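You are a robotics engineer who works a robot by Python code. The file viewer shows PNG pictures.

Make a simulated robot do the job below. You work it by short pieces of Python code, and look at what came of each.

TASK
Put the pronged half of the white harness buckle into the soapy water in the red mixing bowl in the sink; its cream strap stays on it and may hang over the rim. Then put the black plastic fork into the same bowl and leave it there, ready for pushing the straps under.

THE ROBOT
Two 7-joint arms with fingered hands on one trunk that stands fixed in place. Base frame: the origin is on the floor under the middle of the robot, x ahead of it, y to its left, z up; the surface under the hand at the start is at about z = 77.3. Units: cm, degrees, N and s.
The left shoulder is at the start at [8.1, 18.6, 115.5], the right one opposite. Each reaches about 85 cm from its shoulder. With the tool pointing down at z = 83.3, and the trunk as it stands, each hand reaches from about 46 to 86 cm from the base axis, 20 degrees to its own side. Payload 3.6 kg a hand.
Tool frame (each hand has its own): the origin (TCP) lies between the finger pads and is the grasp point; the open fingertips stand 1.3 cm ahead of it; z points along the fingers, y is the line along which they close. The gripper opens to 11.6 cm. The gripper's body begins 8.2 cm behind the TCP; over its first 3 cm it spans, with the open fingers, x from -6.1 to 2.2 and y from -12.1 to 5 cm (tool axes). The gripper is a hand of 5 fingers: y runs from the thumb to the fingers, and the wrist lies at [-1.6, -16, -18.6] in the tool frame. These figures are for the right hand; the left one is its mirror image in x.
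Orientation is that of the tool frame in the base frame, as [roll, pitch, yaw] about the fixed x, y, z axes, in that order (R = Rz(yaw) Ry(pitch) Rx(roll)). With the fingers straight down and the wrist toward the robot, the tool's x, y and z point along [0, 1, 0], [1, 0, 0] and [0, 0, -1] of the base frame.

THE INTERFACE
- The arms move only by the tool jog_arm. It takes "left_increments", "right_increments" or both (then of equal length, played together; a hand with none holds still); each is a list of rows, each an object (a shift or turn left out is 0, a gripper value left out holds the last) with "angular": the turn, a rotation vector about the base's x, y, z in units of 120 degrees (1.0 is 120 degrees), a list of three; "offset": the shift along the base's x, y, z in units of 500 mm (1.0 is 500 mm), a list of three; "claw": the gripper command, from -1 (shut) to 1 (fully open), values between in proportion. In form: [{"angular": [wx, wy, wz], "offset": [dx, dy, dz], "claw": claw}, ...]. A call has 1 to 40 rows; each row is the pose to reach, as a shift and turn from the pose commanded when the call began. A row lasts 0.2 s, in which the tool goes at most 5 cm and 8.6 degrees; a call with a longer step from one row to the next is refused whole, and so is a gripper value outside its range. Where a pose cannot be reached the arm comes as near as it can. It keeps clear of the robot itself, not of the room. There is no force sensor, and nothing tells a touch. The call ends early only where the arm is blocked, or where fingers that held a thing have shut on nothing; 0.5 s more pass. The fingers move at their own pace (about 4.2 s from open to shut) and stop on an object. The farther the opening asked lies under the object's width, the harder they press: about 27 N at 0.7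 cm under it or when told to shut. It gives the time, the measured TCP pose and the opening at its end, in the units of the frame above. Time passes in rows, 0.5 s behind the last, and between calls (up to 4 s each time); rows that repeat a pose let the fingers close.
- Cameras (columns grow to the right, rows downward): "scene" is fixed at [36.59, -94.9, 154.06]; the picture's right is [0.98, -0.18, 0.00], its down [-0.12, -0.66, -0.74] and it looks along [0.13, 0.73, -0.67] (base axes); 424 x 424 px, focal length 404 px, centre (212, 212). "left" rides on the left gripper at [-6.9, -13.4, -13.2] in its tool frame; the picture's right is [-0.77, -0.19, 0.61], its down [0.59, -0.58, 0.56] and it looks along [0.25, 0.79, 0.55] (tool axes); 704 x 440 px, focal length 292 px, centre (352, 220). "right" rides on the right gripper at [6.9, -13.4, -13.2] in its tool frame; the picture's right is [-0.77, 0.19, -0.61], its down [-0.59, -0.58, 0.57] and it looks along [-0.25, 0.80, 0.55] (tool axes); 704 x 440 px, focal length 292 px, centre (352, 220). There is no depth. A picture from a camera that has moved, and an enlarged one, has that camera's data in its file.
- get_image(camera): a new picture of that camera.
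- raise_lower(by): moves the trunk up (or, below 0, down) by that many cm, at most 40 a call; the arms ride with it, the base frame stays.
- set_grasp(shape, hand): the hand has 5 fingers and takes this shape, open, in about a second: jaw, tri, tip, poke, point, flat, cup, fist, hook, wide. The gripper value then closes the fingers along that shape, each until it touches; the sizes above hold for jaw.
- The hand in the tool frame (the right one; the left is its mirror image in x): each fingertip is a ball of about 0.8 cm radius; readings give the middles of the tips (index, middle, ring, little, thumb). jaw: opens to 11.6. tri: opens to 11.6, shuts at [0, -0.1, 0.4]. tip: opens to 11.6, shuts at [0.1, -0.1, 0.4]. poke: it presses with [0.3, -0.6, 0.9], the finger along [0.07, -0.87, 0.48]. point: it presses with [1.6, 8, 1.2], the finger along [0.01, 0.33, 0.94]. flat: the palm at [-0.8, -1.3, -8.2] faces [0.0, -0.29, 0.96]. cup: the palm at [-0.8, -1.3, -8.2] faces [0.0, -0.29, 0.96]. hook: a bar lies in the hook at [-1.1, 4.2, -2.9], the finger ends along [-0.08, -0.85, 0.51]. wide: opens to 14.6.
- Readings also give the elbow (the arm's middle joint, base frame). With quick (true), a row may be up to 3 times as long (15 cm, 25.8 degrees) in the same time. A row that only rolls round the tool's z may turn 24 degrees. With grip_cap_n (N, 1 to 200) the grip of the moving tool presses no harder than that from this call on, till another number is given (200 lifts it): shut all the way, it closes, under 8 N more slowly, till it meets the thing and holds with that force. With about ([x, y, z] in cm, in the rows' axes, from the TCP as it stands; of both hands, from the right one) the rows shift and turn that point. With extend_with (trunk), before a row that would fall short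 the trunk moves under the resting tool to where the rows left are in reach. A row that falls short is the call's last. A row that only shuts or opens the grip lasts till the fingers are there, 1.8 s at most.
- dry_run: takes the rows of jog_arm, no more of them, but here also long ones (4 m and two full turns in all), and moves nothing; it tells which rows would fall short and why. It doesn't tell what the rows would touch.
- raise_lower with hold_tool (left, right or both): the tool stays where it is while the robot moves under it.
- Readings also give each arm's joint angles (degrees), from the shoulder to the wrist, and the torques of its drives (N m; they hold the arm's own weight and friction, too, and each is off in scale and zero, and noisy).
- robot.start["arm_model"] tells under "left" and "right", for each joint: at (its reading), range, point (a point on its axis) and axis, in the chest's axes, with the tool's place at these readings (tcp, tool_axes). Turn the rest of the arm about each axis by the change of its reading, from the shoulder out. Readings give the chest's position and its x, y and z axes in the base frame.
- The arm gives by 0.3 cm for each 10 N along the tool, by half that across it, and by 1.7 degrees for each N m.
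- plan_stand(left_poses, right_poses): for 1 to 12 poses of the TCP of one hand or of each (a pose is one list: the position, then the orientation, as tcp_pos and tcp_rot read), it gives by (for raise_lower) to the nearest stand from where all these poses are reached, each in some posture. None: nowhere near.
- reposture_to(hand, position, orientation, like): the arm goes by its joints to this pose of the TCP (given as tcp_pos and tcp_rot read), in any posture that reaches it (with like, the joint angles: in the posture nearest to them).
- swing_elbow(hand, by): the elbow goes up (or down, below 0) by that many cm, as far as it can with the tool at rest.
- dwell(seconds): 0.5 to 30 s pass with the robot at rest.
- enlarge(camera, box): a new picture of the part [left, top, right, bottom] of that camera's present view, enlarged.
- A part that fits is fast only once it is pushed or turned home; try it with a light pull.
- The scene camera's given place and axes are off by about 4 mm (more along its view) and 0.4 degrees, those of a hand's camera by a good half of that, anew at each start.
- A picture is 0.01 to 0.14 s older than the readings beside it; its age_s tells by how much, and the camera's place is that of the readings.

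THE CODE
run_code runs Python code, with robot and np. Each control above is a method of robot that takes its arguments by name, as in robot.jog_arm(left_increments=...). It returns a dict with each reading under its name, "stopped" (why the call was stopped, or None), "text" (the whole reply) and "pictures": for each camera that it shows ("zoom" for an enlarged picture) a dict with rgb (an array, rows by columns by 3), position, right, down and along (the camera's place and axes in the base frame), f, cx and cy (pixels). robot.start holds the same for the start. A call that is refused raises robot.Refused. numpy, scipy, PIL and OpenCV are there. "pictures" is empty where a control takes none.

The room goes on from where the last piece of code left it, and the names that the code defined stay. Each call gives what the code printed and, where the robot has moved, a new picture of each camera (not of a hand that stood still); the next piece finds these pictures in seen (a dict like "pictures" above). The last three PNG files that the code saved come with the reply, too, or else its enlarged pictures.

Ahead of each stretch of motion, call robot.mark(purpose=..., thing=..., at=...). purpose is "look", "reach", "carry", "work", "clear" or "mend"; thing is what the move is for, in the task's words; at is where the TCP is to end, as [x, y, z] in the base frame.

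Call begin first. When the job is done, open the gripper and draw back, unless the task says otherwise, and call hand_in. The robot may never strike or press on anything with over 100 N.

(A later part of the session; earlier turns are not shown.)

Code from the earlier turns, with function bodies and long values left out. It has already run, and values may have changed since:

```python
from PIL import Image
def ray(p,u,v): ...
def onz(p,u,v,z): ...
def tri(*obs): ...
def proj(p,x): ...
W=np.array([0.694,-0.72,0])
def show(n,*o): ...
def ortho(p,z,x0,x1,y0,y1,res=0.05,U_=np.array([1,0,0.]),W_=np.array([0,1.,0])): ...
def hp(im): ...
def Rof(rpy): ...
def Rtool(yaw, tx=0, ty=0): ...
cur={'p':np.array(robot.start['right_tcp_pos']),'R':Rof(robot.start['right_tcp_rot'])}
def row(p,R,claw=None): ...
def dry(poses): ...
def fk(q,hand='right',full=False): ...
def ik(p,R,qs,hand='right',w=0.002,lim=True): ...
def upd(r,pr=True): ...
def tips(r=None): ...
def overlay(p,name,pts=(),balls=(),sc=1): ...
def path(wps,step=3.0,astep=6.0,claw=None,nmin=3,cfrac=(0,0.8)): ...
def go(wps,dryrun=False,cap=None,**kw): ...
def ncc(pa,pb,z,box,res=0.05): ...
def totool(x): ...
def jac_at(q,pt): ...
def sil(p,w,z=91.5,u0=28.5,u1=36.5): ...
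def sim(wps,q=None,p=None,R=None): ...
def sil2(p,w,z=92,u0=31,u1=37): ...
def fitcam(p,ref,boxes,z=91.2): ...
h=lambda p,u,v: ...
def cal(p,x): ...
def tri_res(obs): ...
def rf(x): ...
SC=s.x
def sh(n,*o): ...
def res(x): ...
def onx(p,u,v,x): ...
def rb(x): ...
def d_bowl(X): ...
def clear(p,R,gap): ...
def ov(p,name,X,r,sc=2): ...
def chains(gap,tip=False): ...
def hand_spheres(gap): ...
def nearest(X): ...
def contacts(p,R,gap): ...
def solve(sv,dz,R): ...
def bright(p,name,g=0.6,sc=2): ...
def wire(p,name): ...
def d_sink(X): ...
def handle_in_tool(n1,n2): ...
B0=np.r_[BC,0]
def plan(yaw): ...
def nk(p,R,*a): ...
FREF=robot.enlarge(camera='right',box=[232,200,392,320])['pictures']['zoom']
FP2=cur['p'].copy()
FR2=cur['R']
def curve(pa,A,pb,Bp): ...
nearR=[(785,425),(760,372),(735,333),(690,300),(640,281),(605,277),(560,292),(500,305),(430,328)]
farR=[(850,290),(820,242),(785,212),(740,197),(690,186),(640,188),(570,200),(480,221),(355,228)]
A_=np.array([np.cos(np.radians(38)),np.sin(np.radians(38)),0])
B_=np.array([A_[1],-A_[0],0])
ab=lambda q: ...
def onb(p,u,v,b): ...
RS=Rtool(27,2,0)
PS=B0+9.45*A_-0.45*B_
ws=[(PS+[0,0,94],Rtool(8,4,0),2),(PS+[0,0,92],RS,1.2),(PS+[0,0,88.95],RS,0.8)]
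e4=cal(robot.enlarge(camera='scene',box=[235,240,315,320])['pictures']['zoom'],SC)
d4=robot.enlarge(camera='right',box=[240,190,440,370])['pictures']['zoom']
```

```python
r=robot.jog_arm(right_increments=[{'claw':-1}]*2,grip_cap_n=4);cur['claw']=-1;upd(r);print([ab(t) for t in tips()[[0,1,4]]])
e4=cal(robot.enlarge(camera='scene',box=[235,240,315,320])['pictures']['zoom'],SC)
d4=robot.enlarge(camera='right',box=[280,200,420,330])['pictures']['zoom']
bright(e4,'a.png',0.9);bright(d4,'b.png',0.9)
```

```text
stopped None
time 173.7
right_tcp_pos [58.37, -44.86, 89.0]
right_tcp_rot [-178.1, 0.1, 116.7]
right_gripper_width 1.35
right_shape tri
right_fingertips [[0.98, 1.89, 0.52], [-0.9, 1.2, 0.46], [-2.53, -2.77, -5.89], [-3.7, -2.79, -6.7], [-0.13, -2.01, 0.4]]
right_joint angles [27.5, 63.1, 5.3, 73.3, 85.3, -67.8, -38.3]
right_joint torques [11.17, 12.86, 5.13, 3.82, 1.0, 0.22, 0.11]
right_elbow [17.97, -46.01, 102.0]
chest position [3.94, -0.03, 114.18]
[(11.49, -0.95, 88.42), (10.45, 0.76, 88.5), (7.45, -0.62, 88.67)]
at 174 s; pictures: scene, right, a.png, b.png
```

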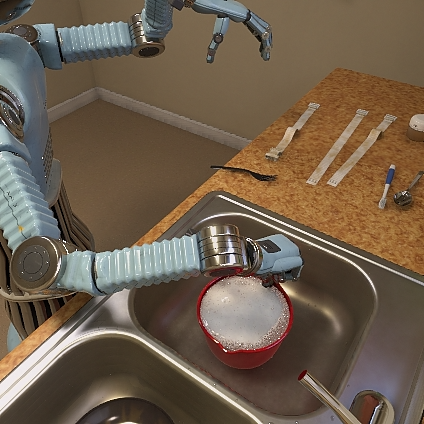

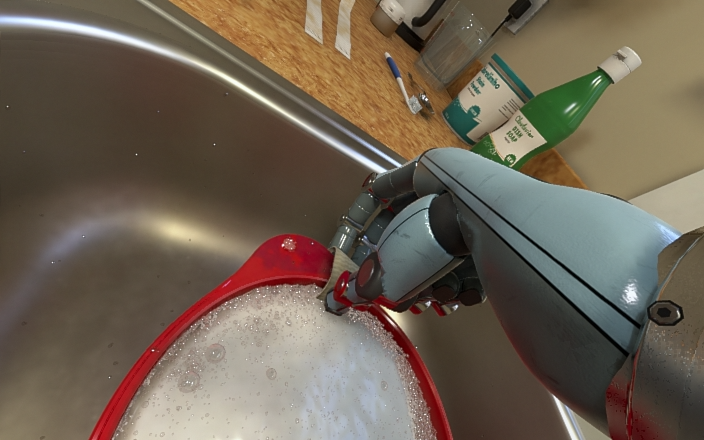

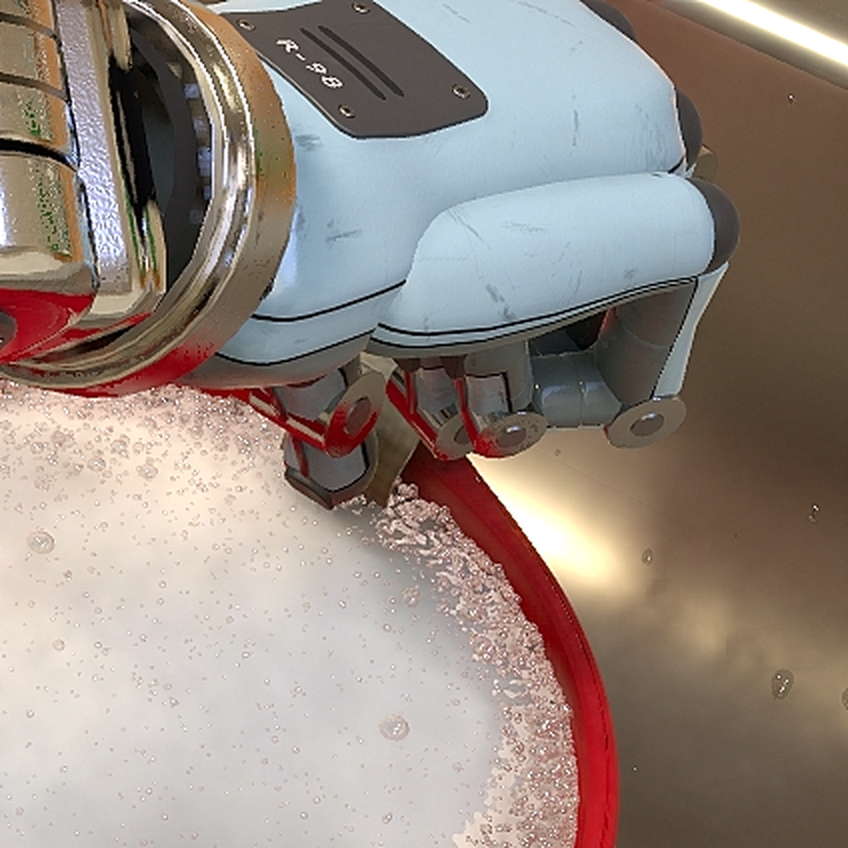

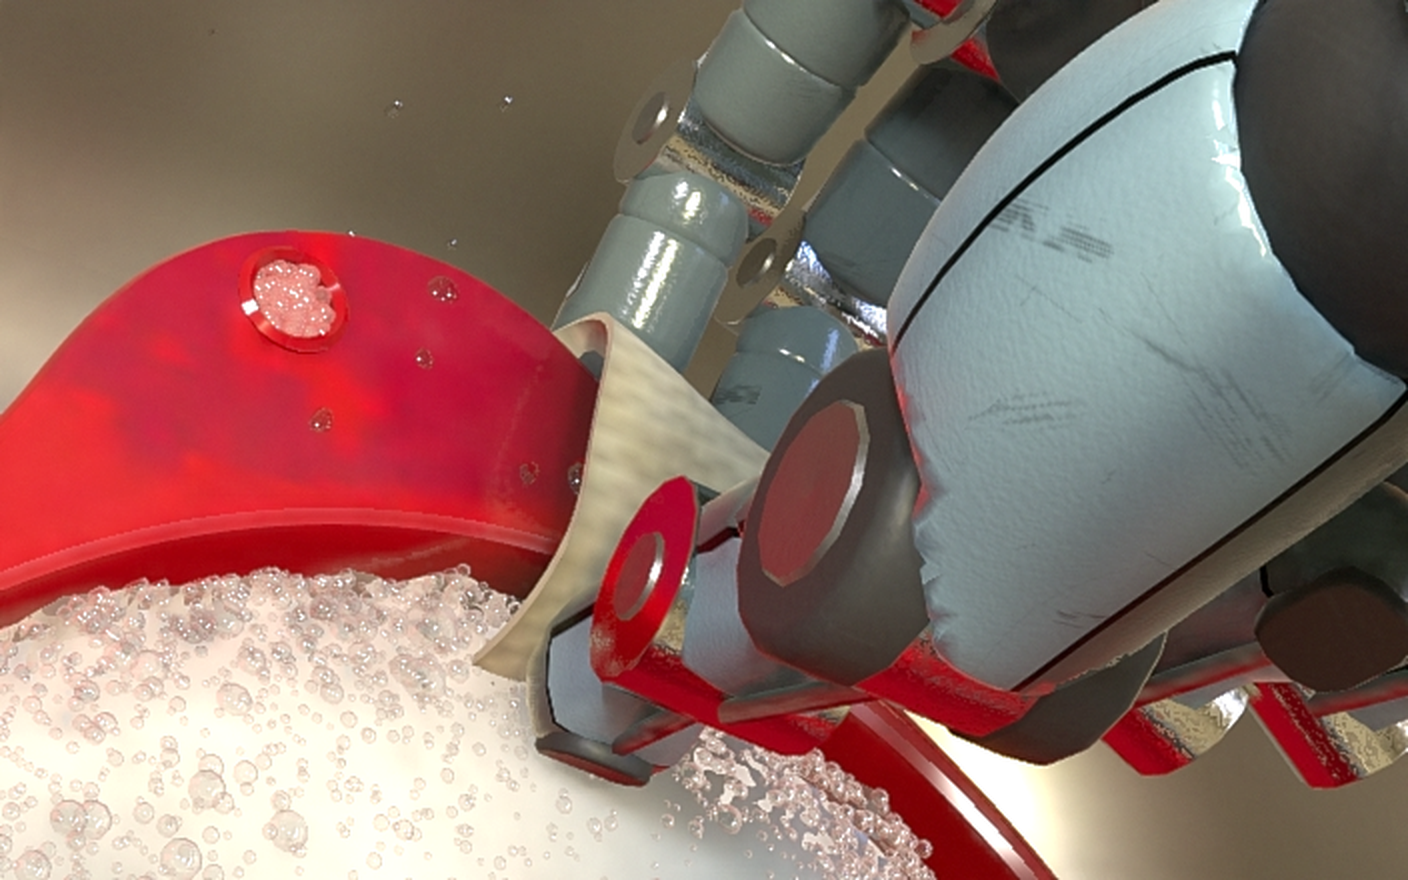

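```python
rows=[{'offset':[0,0,0.95*(i+1)/9/50]} for i in range(9)]
r=robot.jog_arm(right_increments=rows);upd(r);print([ab(t) for t in tips()[[0,1,4]]])
e4=cal(robot.enlarge(camera='scene',box=[190,235,330,375])['pictures']['zoom'],SC)
d4=robot.enlarge(camera='right',box=[280,200,420,330])['pictures']['zoom']
bright(e4,'a.png',0.9);bright(d4,'b.png',0.9)
```

```text
stopped None
time 175.7
right_tcp_pos [58.35, -44.8, 89.8]
right_tcp_rot [-178.0, 0.1, 117.0]
right_gripper_width 1.11
right_shape tri
right_fingertips [[0.93, 1.5, 0.42], [-0.91, 1.04, 0.54], [-2.48, -2.56, -6.06], [-3.72, -2.73, -6.92], [-0.03, -1.41, 0.24]]
right_joint angles [27.9, 63.7, 5.4, 73.6, 85.5, -68.6, -37.6]
right_joint torques [11.79, 15.23, 6.3, 4.01, 0.96, 0.29, 0.11]
right_elbow [17.8, -46.32, 102.69]
chest position [3.92, -0.08, 114.23]
[(11.12, -1.04, 89.33), (10.31, 0.67, 89.23), (8.09, -0.66, 89.61)]
at 176 s; pictures: scene, right, a.png, b.png
```

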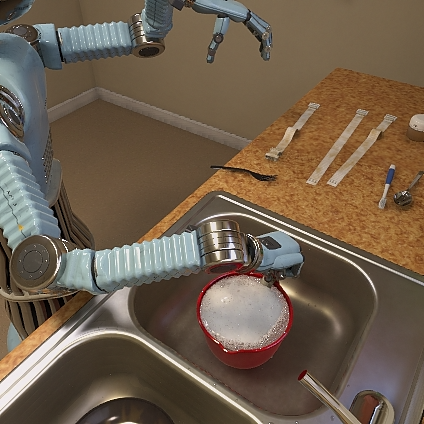

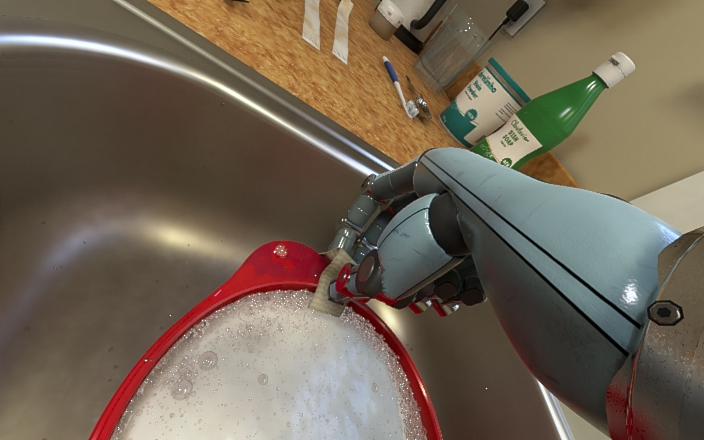

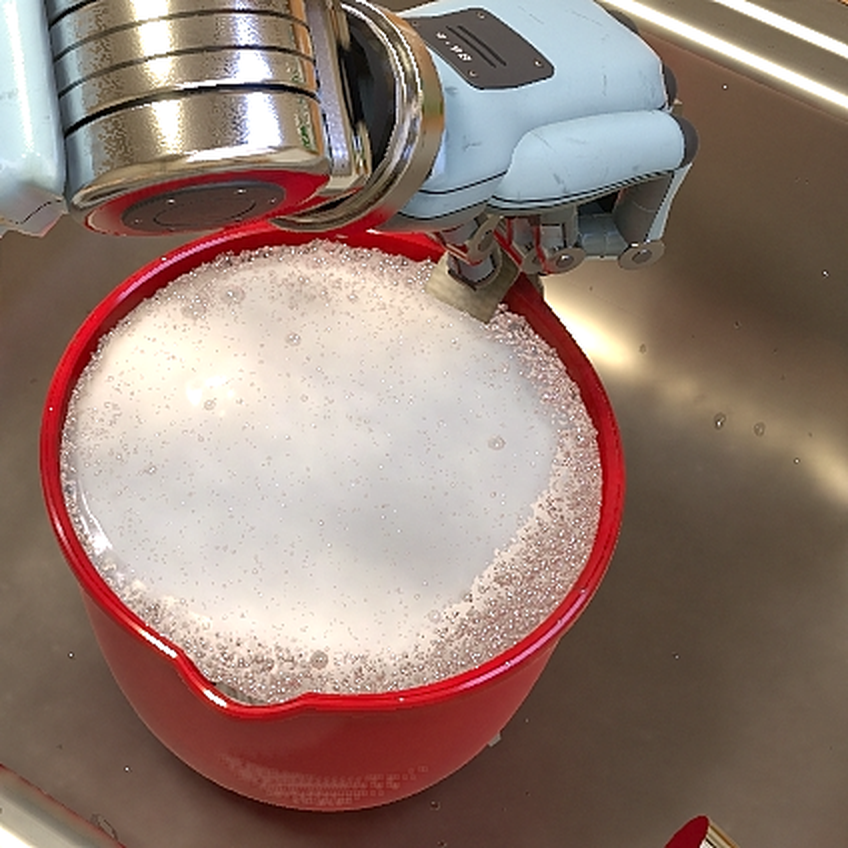

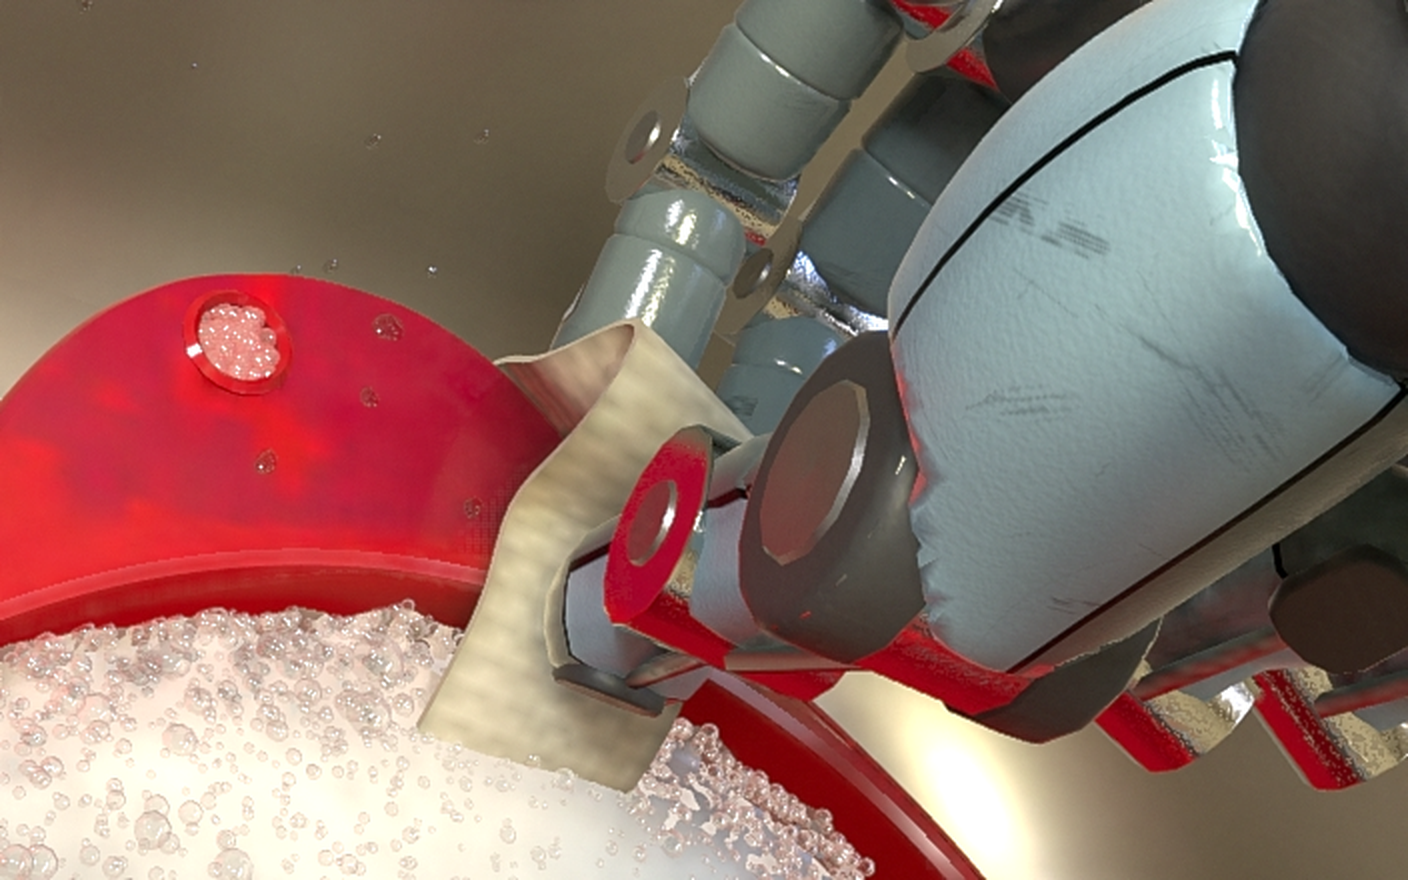

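```python
rows=[{'offset':[0,0,0.2*min(1,(i+1)/5)/50],'claw':-1} for i in range(6)]
r=robot.jog_arm(right_increments=rows,grip_cap_n=12);upd(r);print([ab(t) for t in tips()[[0,1,4]]])
d4=robot.enlarge(camera='right',box=[280,200,420,330])['pictures']['zoom']
bright(d4,'b.png',0.9)
```

```text
stopped None
time 178.8
right_tcp_pos [58.26, -44.84, 90.19]
right_tcp_rot [-178.0, 0.2, 117.0]
right_gripper_width 0.59
right_shape tri
right_fingertips [[0.89, 1.24, 0.39], [-0.83, 0.38, 0.47], [-2.61, -2.46, -6.39], [-3.7, -2.63, -7.1], [0.06, -1.09, 0.33]]
right_joint angles [28.0, 64.0, 5.5, 73.8, 85.6, -68.8, -37.3]
right_joint torques [11.8, 14.27, 6.48, 3.68, 0.83, 0.9, -0.04]
right_elbow [17.84, -46.27, 102.85]
chest position [3.87, -0.08, 114.23]
[(10.76, -1.08, 89.75), (9.59, 0.45, 89.71), (8.32, -0.71, 89.9)]
at 179 s; pictures: scene, right, b.png
```

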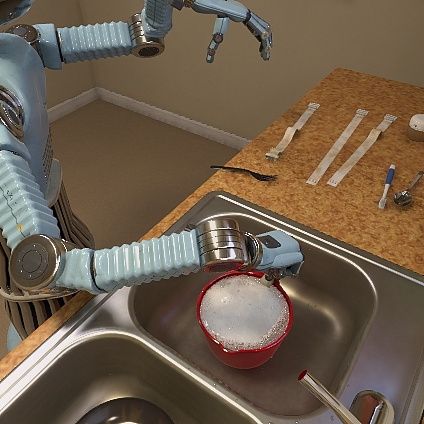

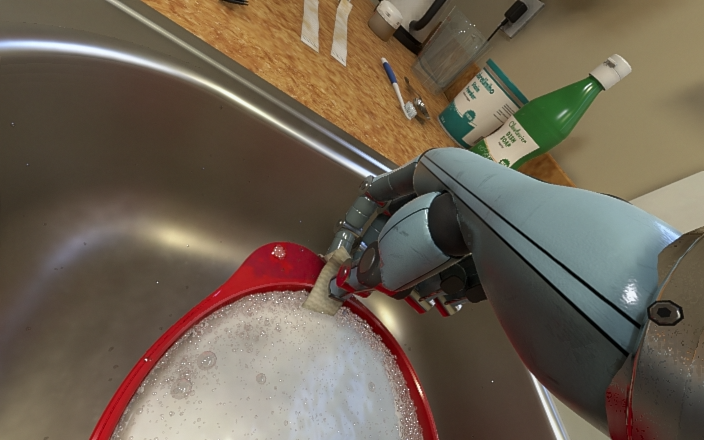

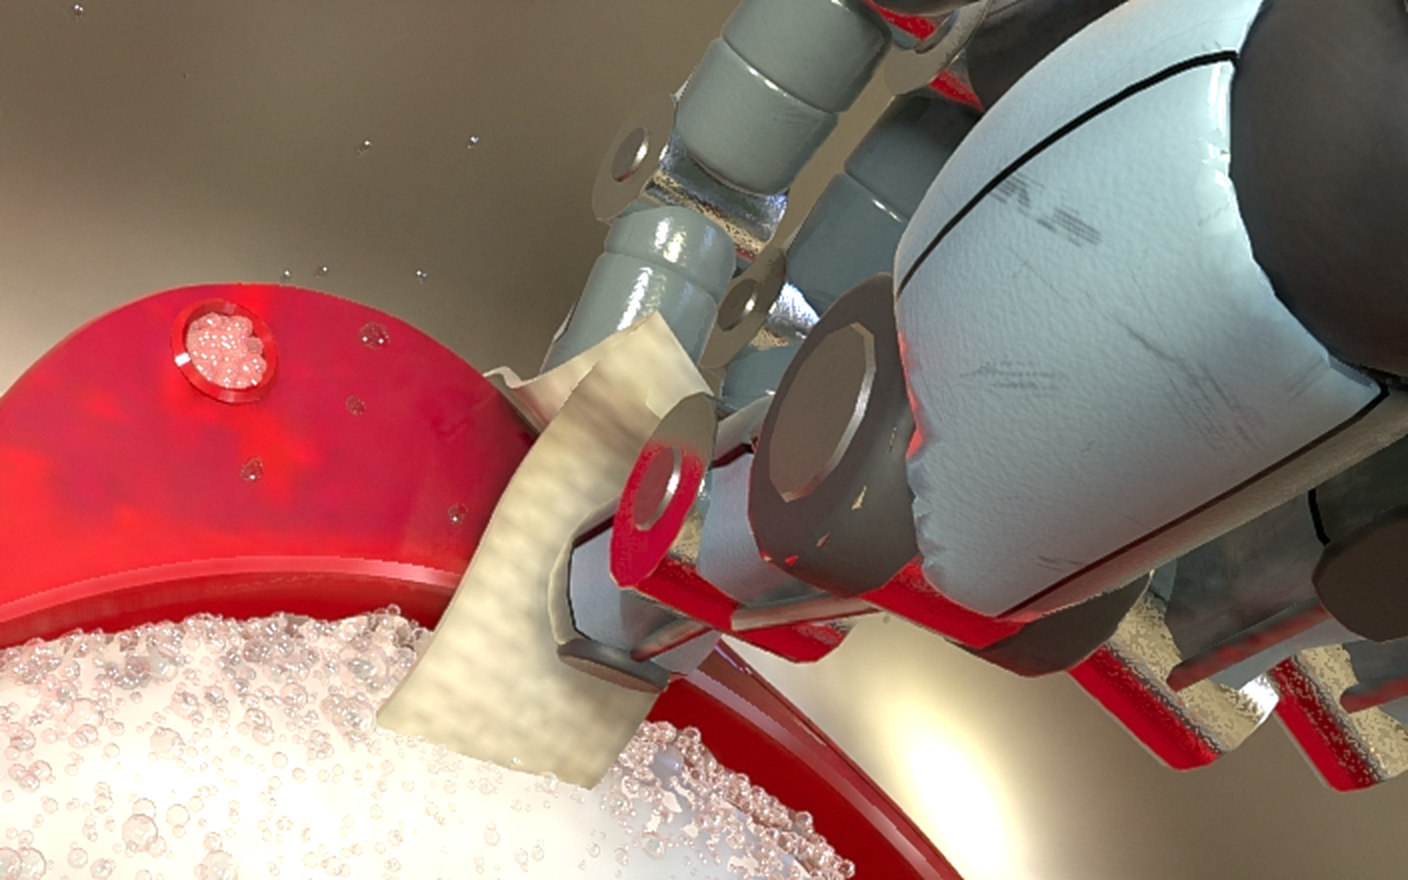

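```python
robot.mark(purpose='carry',thing='pronged half of the white harness buckle',at=[51.1,-51,90.5])
r=go([(cur['p']+1.0*A_+[0,0,4],cur['R'])],step=1.0)
d4=robot.enlarge(camera='right',box=[270,200,430,360])['pictures']['zoom']
bright(d4,'b.png',0.9)
```

```text
stopped None
time 180.9
right_tcp_pos [59.08, -44.31, 94.08]
right_tcp_rot [-178.0, 0.2, 117.0]
right_gripper_width 0.59
right_shape tri
right_fingertips [[0.89, 1.24, 0.39], [-0.83, 0.38, 0.47], [-2.61, -2.46, -6.39], [-3.7, -2.63, -7.1], [0.0, -1.0, 0.27]]
right_joint angles [32.5, 66.2, 4.7, 74.2, 85.6, -72.0, -33.8]
right_joint torques [12.41, 14.21, 6.42, 3.79, 0.74, 1.02, 0.03]
right_elbow [19.2, -46.48, 104.45]
chest position [3.87, -0.08, 114.23]
tips [[59.77, -42.96, 93.64], [59.78, -44.89, 93.6], [58.26, -47.63, 100.56], [58.63, -48.67, 101.28], [58.18, -44.77, 93.85]]
at 181 s; pictures: scene, right, b.png
```

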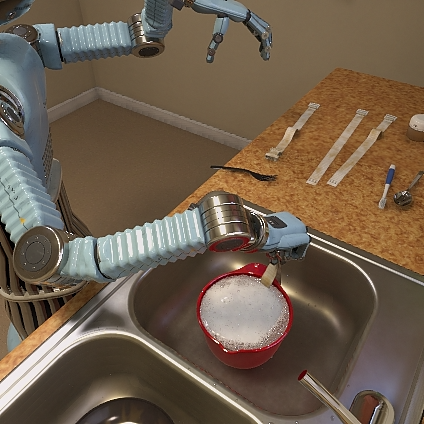

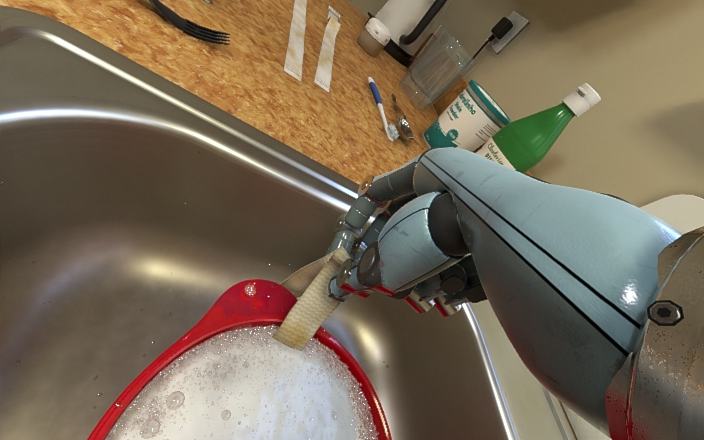

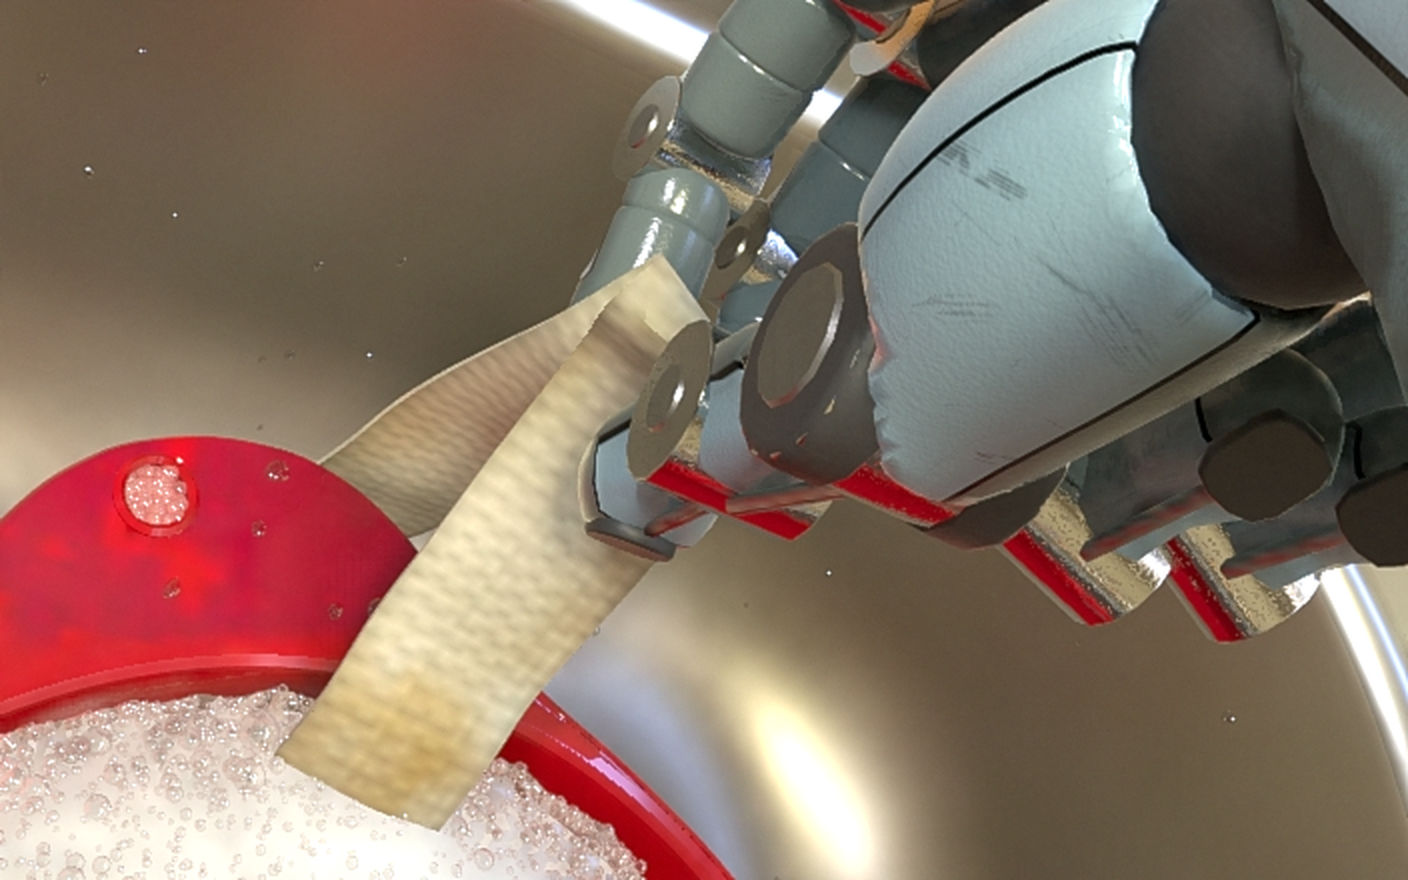

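```python
wu=[([61,-44,101],Rtool(22,0,0),1.8),([61.8,-44.3,112],Rtool(12,-3,0),2.0),([59.5,-46,118],Rtool(5,-5,0),1.6),([54.5,-49,118.8],Rtool(0,-6,0),1.3),([50.5,-51,118],Rtool(-3,-6,0),0.9)]
ps=go(wu,dryrun=True)
r=go(wu)
m1=robot.enlarge(camera='right',box=[150,200,450,440])['pictures']['zoom']
m3=cal(robot.enlarge(camera='scene',box=[170,150,390,370])['pictures']['zoom'],SC)
```

```text
27 rows, max step 2.05
every row is in reach
right fingertips at the last pose, as now bent (base frame): [[51.8, -50.1, 117.8], [50.9, -51.8, 117.7], [47.2, -53.4, 124.1], [46.9, -54.6, 124.8], [49.5, -50.9, 117.6]]
stopped None
time 186.7
right_tcp_pos [50.41, -50.86, 118.03]
right_tcp_rot [174.1, -0.3, 87.2]
right_gripper_width 0.59
right_shape tri
right_fingertips [[0.89, 1.24, 0.39], [-0.83, 0.38, 0.47], [-2.61, -2.46, -6.39], [-3.7, -2.63, -7.1], [0.0, -1.0, 0.27]]
right_joint angles [25.1, 84.1, 33.4, 90.0, 77.6, -86.0, 3.9]
right_joint torques [9.24, 15.26, 5.37, 1.49, -0.01, 1.43, -0.01]
right_elbow [13.55, -49.94, 113.48]
chest position [3.87, 0.01, 114.0]
tips [[51.73, -50.03, 117.77], [50.8, -51.71, 117.6], [47.18, -53.35, 124.12], [46.89, -54.43, 124.8], [49.44, -50.81, 117.66]]
at 187 s; pictures: scene, right, 285_zoom.png, 286_zoom.png
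```

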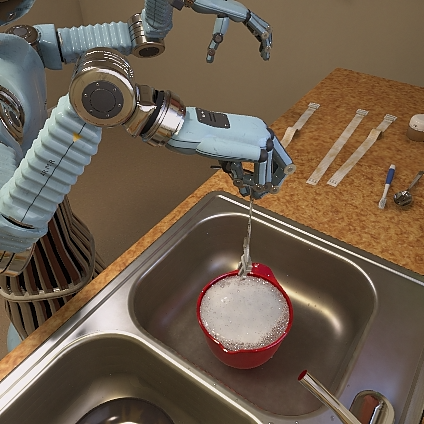

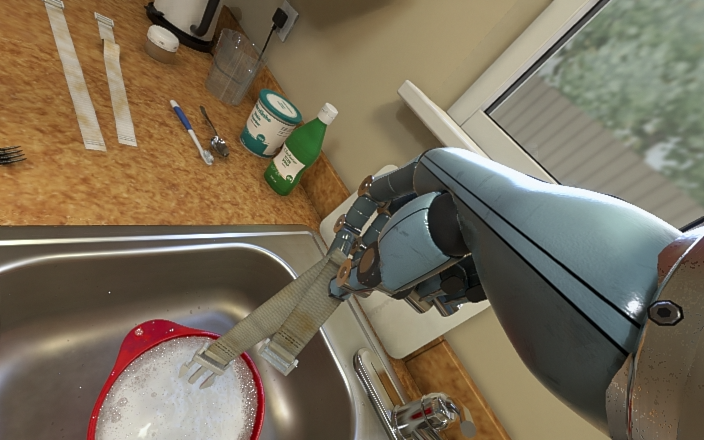

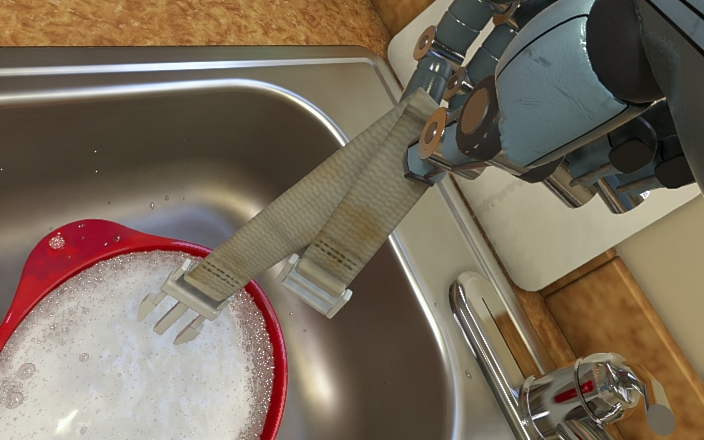

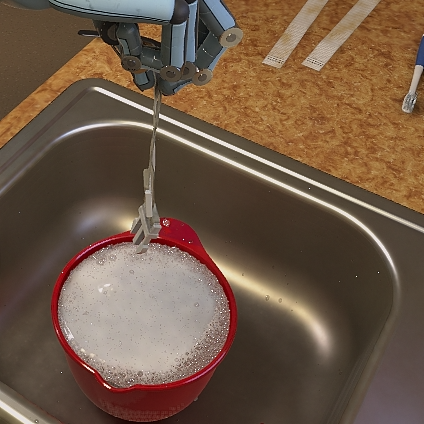

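```python
wd=[([50.5,-51,105],Rtool(-3,-5,0),1.8),([51.2,-51,90.1],Rtool(-3,-3,0),1.2)]
q=sim(wd);pts=fk(q,full=True)[2];print([(round(float(x@W),1),round(float(x[2]),1)) for x in np.linspace(pts[3],pts[5],6)])
r=go([wd[0],([51,-51,95],Rtool(-3,-3.5,0),1.2)])
m1=robot.enlarge(camera='right',box=[150,200,450,440])['pictures']['zoom']
```

```text
[ 50.5 -51.  105. ] [ 11.  68.  37. 100.  68. -79.   1.] 0.0 elbow [ 10.7 -48.6 103.8] w 42.4 wrist [ 33. -52. 122.]
[ 51.2 -51.   90.1] [  5.  54.  30.  99.  59. -66.  -6.] 0.0 elbow [  8.3 -45.3  96.6] w 38.4 wrist [ 34. -52. 108.]
[(38.4, 96.6), (42.9, 98.9), (47.4, 101.1), (52.0, 103.4), (56.5, 105.6), (61.0, 107.9)]
stopped None
time 194.0
right_tcp_pos [51.19, -51.17, 95.05]
right_tcp_rot [176.3, -0.1, 86.7]
right_gripper_width 0.59
right_shape tri
right_fingertips [[0.89, 1.24, 0.39], [-0.83, 0.38, 0.47], [-2.61, -2.46, -6.39], [-3.7, -2.63, -7.1], [0.0, -1.0, 0.27]]
right_joint angles [6.2, 58.6, 32.7, 101.1, 61.7, -70.3, -2.2]
right_joint torques [7.99, 13.4, 5.38, 3.28, 0.05, 1.52, 0.0]
right_elbow [8.99, -46.39, 98.66]
chest position [3.87, 0.01, 114.0]
tips [[52.5, -50.35, 94.74], [51.55, -52.02, 94.6], [48.18, -53.62, 101.26], [47.9, -54.7, 101.96], [50.21, -51.11, 94.72]]
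at 194 s; pictures: scene, right, 289_zoom.png
```

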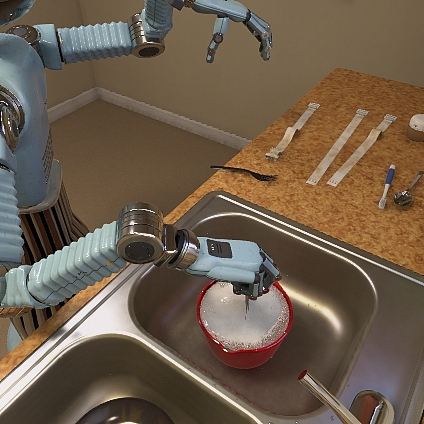

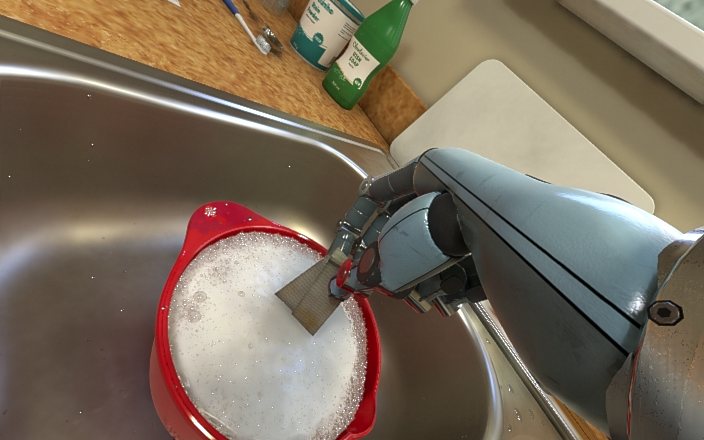

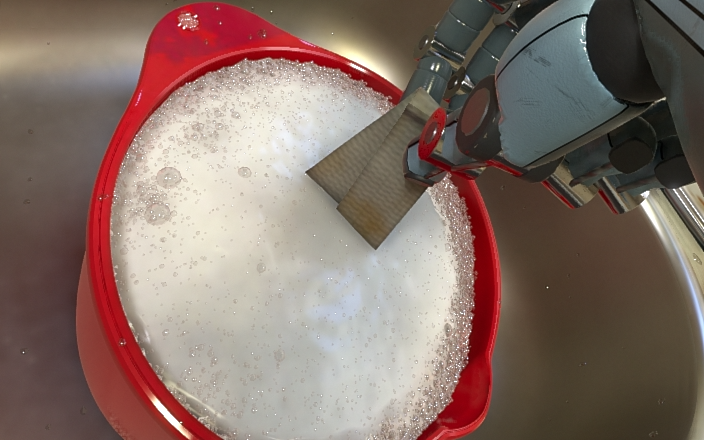

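```python
r=go([([51.5,-53,90.2],Rtool(-3,-3,0))],step=1.2)
robot.mark(purpose='clear',thing='pronged half of the white harness buckle',at=[53,-46,100])
r=robot.jog_arm(right_increments=[{'claw':-0.35}]);cur['claw']=-0.35;upd(r,False)
m0=robot.enlarge(camera='right',box=[150,200,450,440])['pictures']['zoom']
r=go([([51.7,-52.3,94.5],Rtool(-2,-3,0),1.5),([53,-46,100],Rtool(4,-1,0),2.2)])
m1=robot.enlarge(camera='right',box=[110,190,470,440])['pictures']['zoom']
m3=cal(robot.enlarge(camera='scene',box=[170,220,330,380])['pictures']['zoom'],SC)
```

```text
stopped None
time 196.3
right_tcp_pos [51.37, -52.82, 90.26]
right_tcp_rot [176.8, 0.3, 87.2]
right_gripper_width 0.59
right_shape tri
right_fingertips [[0.89, 1.24, 0.39], [-0.83, 0.38, 0.47], [-2.61, -2.46, -6.39], [-3.7, -2.63, -7.1], [0.0, -1.0, 0.27]]
right_joint angles [5.4, 55.4, 30.4, 95.2, 61.5, -64.8, -9.3]
right_joint torques [6.9, 14.14, 6.38, 4.39, 0.28, 1.41, 0.0]
right_elbow [8.36, -45.86, 97.05]
chest position [3.87, 0.01, 114.0]
tips [[52.67, -51.99, 89.94], [51.73, -53.67, 89.82], [48.43, -55.26, 96.52], [48.17, -56.33, 97.22], [50.39, -52.77, 89.93]]
stopped None
time 200.4
right_tcp_pos [53.01, -46.16, 100.05]
right_tcp_rot [178.8, 0.2, 93.7]
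right_gripper_width 3.78
right_shape tri
right_fingertips [[0.88, 2.56, 0.49], [-0.92, 2.64, 0.48], [-2.61, -2.71, -5.11], [-3.71, -2.96, -6.0], [0.02, -2.67, 0.46]]
right_joint angles [15.1, 65.4, 26.8, 101.3, 67.5, -76.7, 0.1]
right_joint torques [9.51, 13.59, 6.14, 2.87, 0.05, 1.36, 0.03]
right_elbow [12.33, -47.99, 102.36]
chest position [3.86, 0.02, 114.0]
tips [[55.52, -45.12, 99.61], [55.71, -46.91, 99.63], [50.37, -48.93, 105.11], [50.17, -50.04, 106.0], [50.35, -46.31, 99.53]]
at 200 s; pictures: scene, right, 293_zoom.png, 295_zoom.png, 296_zoom.png
```

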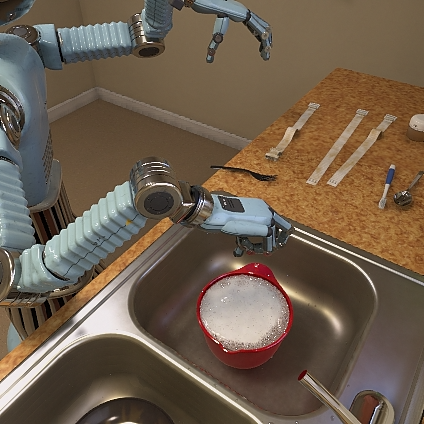

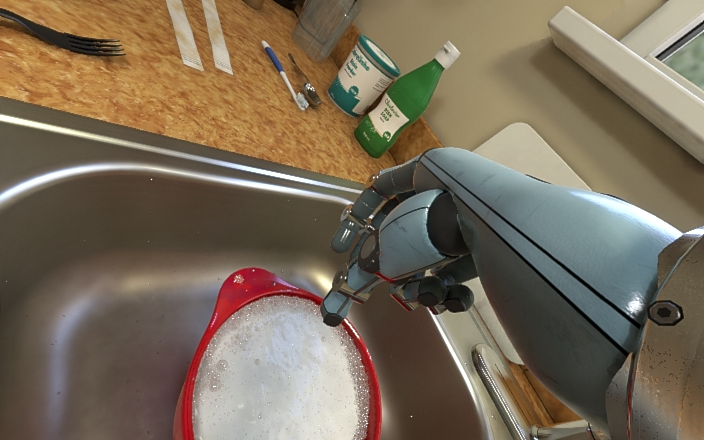

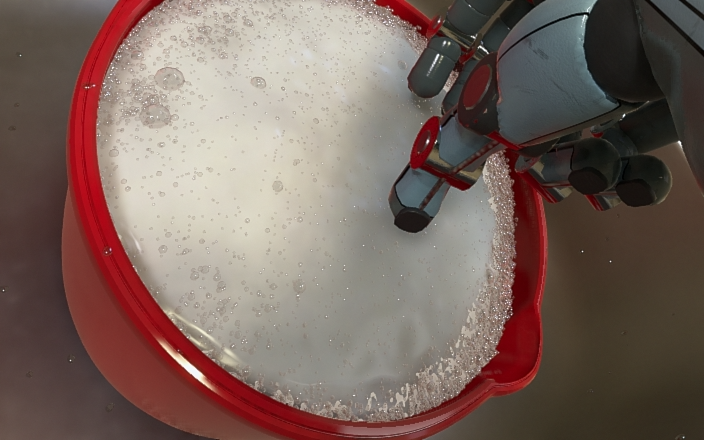

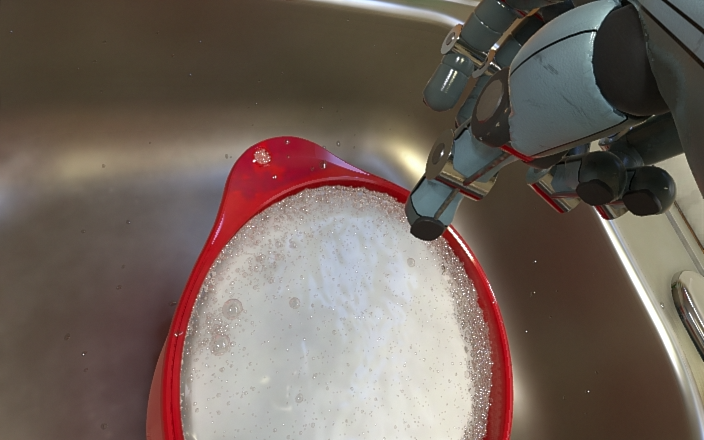

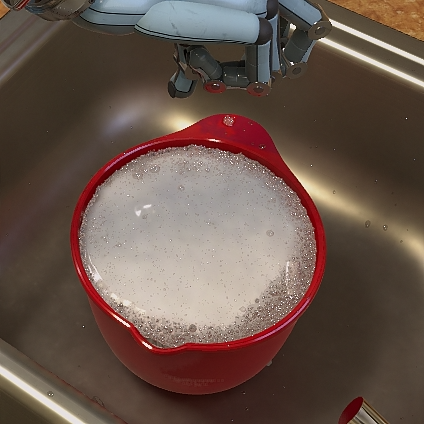

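```python
ims=[]
for i in range(4):
    r=robot.dwell(seconds=6);ims.append(robot.enlarge(camera='scene',box=[170,220,330,380])['pictures']['zoom']['rgb'])
upd(r,False);print(r['time'])
Image.fromarray(np.vstack([np.hstack(ims[:2]),np.hstack(ims[2:])])).save('a.png')
wf=[([55.5,-32,102],Rtool(24,0,-3),3),(FP2+[-0.5,-1.5,6.5],FR2,2.5),(FP2+[0,0,3],FR2,1.6),(FP2+[0,0,0.9],FR2,1.0)]
sim(wf)
```

```text
224.4
[ 55.5 -32.  102. ] [ 31.  64.  10. 107.  72. -80.  -2.] 0.0 elbow [ 19.  -46.1 103.5] w 46.4 wrist [ 41. -39. 121.]
[ 58.  -13.1  99.4] [ 49.  49. -11. 106.  72. -78. -17.] 0.0 elbow [ 27.9 -39.  101.5] w 47.4 wrist [ 48. -25. 118.]
[ 58.5 -11.6  95.9] [ 47.  47. -14. 105.  68. -75. -18.] 0.0 elbow [ 27.6 -38.   99.6] w 46.5 wrist [ 48. -24. 114.]
[ 58.5 -11.6  93.8] [ 44.  46. -14. 105.  67. -73. -19.] 0.0 elbow [ 26.8 -38.   98.5] w 45.9 wrist [ 48. -24. 112.]
at 224 s; pictures: scene, a.png
```

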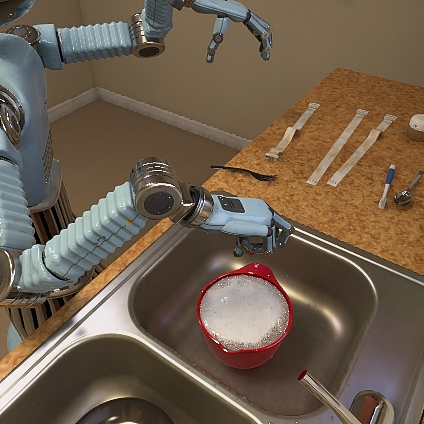

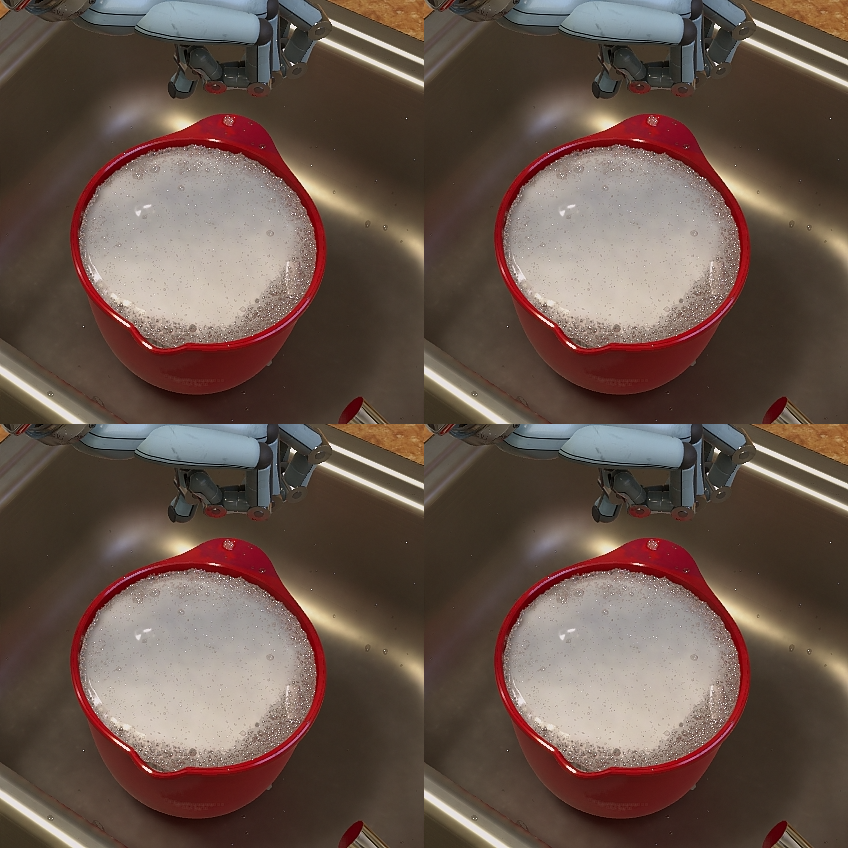

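```python
robot.mark(purpose='reach',thing='black plastic fork',at=FP2.round(1).tolist())
r=go(wf,claw=-0.5)
n1e=robot.enlarge(camera='right',box=[232,200,392,320])['pictures']['zoom']
n2=robot.enlarge(camera='left',box=[500,310,660,440])['pictures']['zoom']
handle_in_tool(n1e,n2)
print(fitcam(n1e,FREF,[(28,32,44.3,47.5)]))
```

```text
stopped None
time 228.8
right_tcp_pos [58.49, -11.48, 93.68]
right_tcp_rot [179.6, 9.0, 144.6]
right_gripper_width 2.62
right_shape tri
right_fingertips [[0.84, 2.2, 0.51], [-0.96, 2.12, 0.56], [-2.63, -2.6, -5.08], [-3.71, -2.96, -6.0], [0.01, -2.22, 0.4]]
right_joint angles [44.2, 46.2, -15.2, 105.3, 67.1, -71.9, -18.5]
right_joint torques [14.93, 6.17, 5.68, 3.06, 0.25, 1.43, 0.12]
right_elbow [26.84, -38.25, 98.81]
chest position [3.84, 0.05, 114.1]
tips [[59.15, -9.25, 93.06], [60.56, -10.35, 93.29], [58.44, -14.67, 99.09], [58.98, -15.51, 100.17], [57.25, -13.32, 93.27]]
45.0 [33.26 91.63] [ 4.22 -0.16  1.4 ]
45.5 [33.38 91.63] [ 3.72 -0.14  1.48]
46.0 [33.51 91.72] [ 3.19 -0.1   1.48]
46.5 [33.61 91.83] [ 2.67 -0.1   1.45]
47.0 [33.74 91.88] [ 2.16 -0.07  1.48]
47.5 [33.84 91.99] [ 1.64 -0.06  1.45]
(array([ 0.03, -0.16, -0.07, -0.01, -0.12, -0.06]), np.float64(-0.816))
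at 229 s; pictures: scene, right, 308_zoom.png, 309_zoom.png
```

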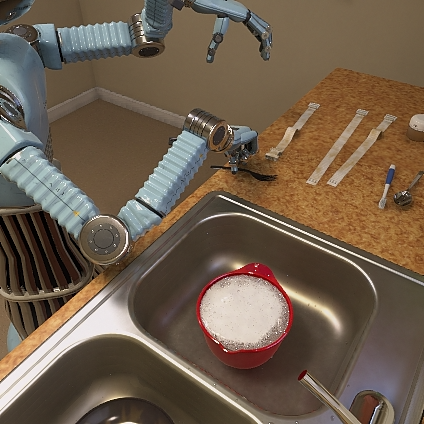

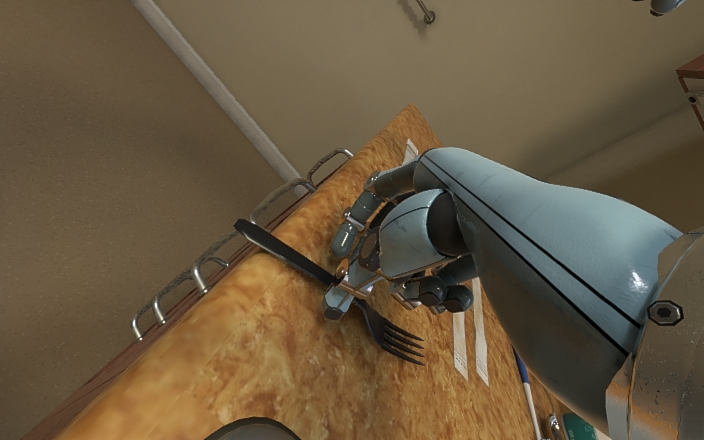

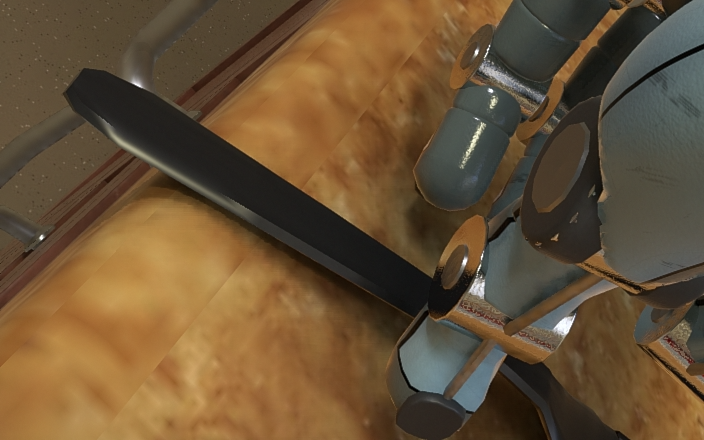

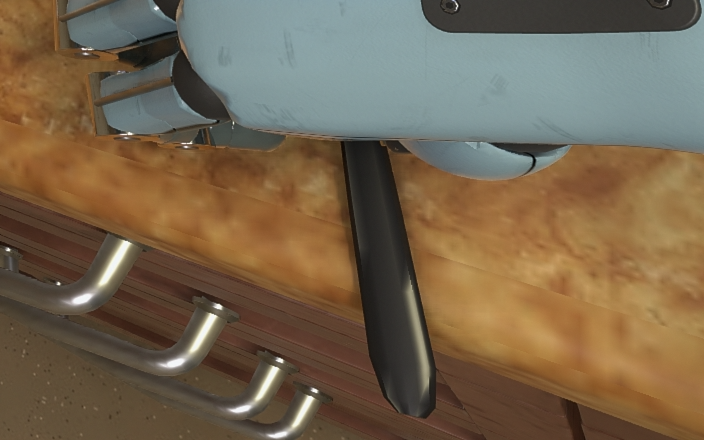

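```python
yv=cur['R'].apply([0,1,0])
r=go([(cur['p']+0.1*yv+[0,0,-0.8],Rof([179.8,9.0,146.2]))],step=0.6,claw=-0.6,cap=5)
r=robot.jog_arm(right_increments=[{'claw':-1}]*2,grip_cap_n=5);cur['claw']=-1;upd(r)
n1g=robot.enlarge(camera='right',box=[232,200,392,320])['pictures']['zoom']
if 0.5<r['right_gripper_width']<1.2 and r['right_fingertips'][0][1]-r['right_fingertips'][4][1]>2.05:
    robot.mark(purpose='carry',thing='black plastic fork',at=[50,-46.5,90.5])
    r=go([(cur['p']+[0,0,2.5]+0.3*W,cur['R'])],step=0.9)
    n1h=robot.enlarge(camera='right',box=[232,200,392,320])['pictures']['zoom']
```

```text
stopped None
time 230.0
right_tcp_pos [58.54, -11.44, 93.12]
right_tcp_rot [-180.0, 9.1, 146.1]
right_gripper_width 2.3
right_shape tri
right_fingertips [[0.92, 1.93, 0.54], [-0.92, 1.92, 0.54], [-2.53, -2.66, -5.16], [-3.71, -2.96, -6.0], [0.02, -2.01, 0.51]]
right_joint angles [44.2, 45.9, -15.8, 104.0, 68.1, -71.5, -20.9]
right_joint torques [15.04, 6.61, 5.69, 3.06, 0.23, 1.19, -0.01]
right_elbow [26.75, -37.85, 98.69]
chest position [3.83, 0.06, 114.1]
tips [[58.93, -9.38, 92.44], [60.44, -10.4, 92.73], [58.45, -14.59, 98.62], [59.14, -15.41, 99.63], [57.47, -13.14, 92.61]]
stopped None
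time 231.7
right_tcp_pos [58.55, -11.46, 93.08]
right_tcp_rot [-180.0, 9.1, 146.1]
right_gripper_width 0.74
right_shape tri
right_fingertips [[0.88, 1.0, 0.45], [-0.9, 1.06, 0.38], [-2.56, -2.8, -5.99], [-3.71, -2.86, -6.71], [0.0, -1.32, 0.45]]
right_joint angles [44.2, 45.9, -15.8, 103.9, 68.0, -71.5, -20.9]
right_joint torques [15.28, 6.18, 6.37, 3.74, 0.3, 1.26, 0.06]
right_elbow [26.75, -37.85, 98.69]
chest position [3.84, 0.05, 114.1]
stopped None
time 233.0
right_tcp_pos [58.75, -11.48, 95.47]
right_tcp_rot [-180.0, 9.1, 146.1]
right_gripper_width 0.74
right_shape tri
right_fingertips [[0.88, 1.0, 0.45], [-0.91, 0.86, 0.35], [-2.62, -2.59, -6.31], [-3.78, -2.77, -7.02], [0.0, -1.32, 0.45]]
right_joint angles [47.1, 46.8, -15.0, 103.7, 69.7, -73.9, -19.6]
right_joint torques [15.68, 6.69, 6.61, 3.61, 0.27, 1.3, 0.07]
right_elbow [27.42, -38.07, 100.01]
chest position [3.84, 0.06, 114.1]
tips [[58.65, -10.21, 94.89], [60.02, -11.3, 95.27], [58.62, -14.52, 102.11], [59.38, -15.24, 103.0], [58.07, -12.62, 95.03]]
at 233 s; pictures: scene, right, 313_zoom.png, 315_zoom.png
```

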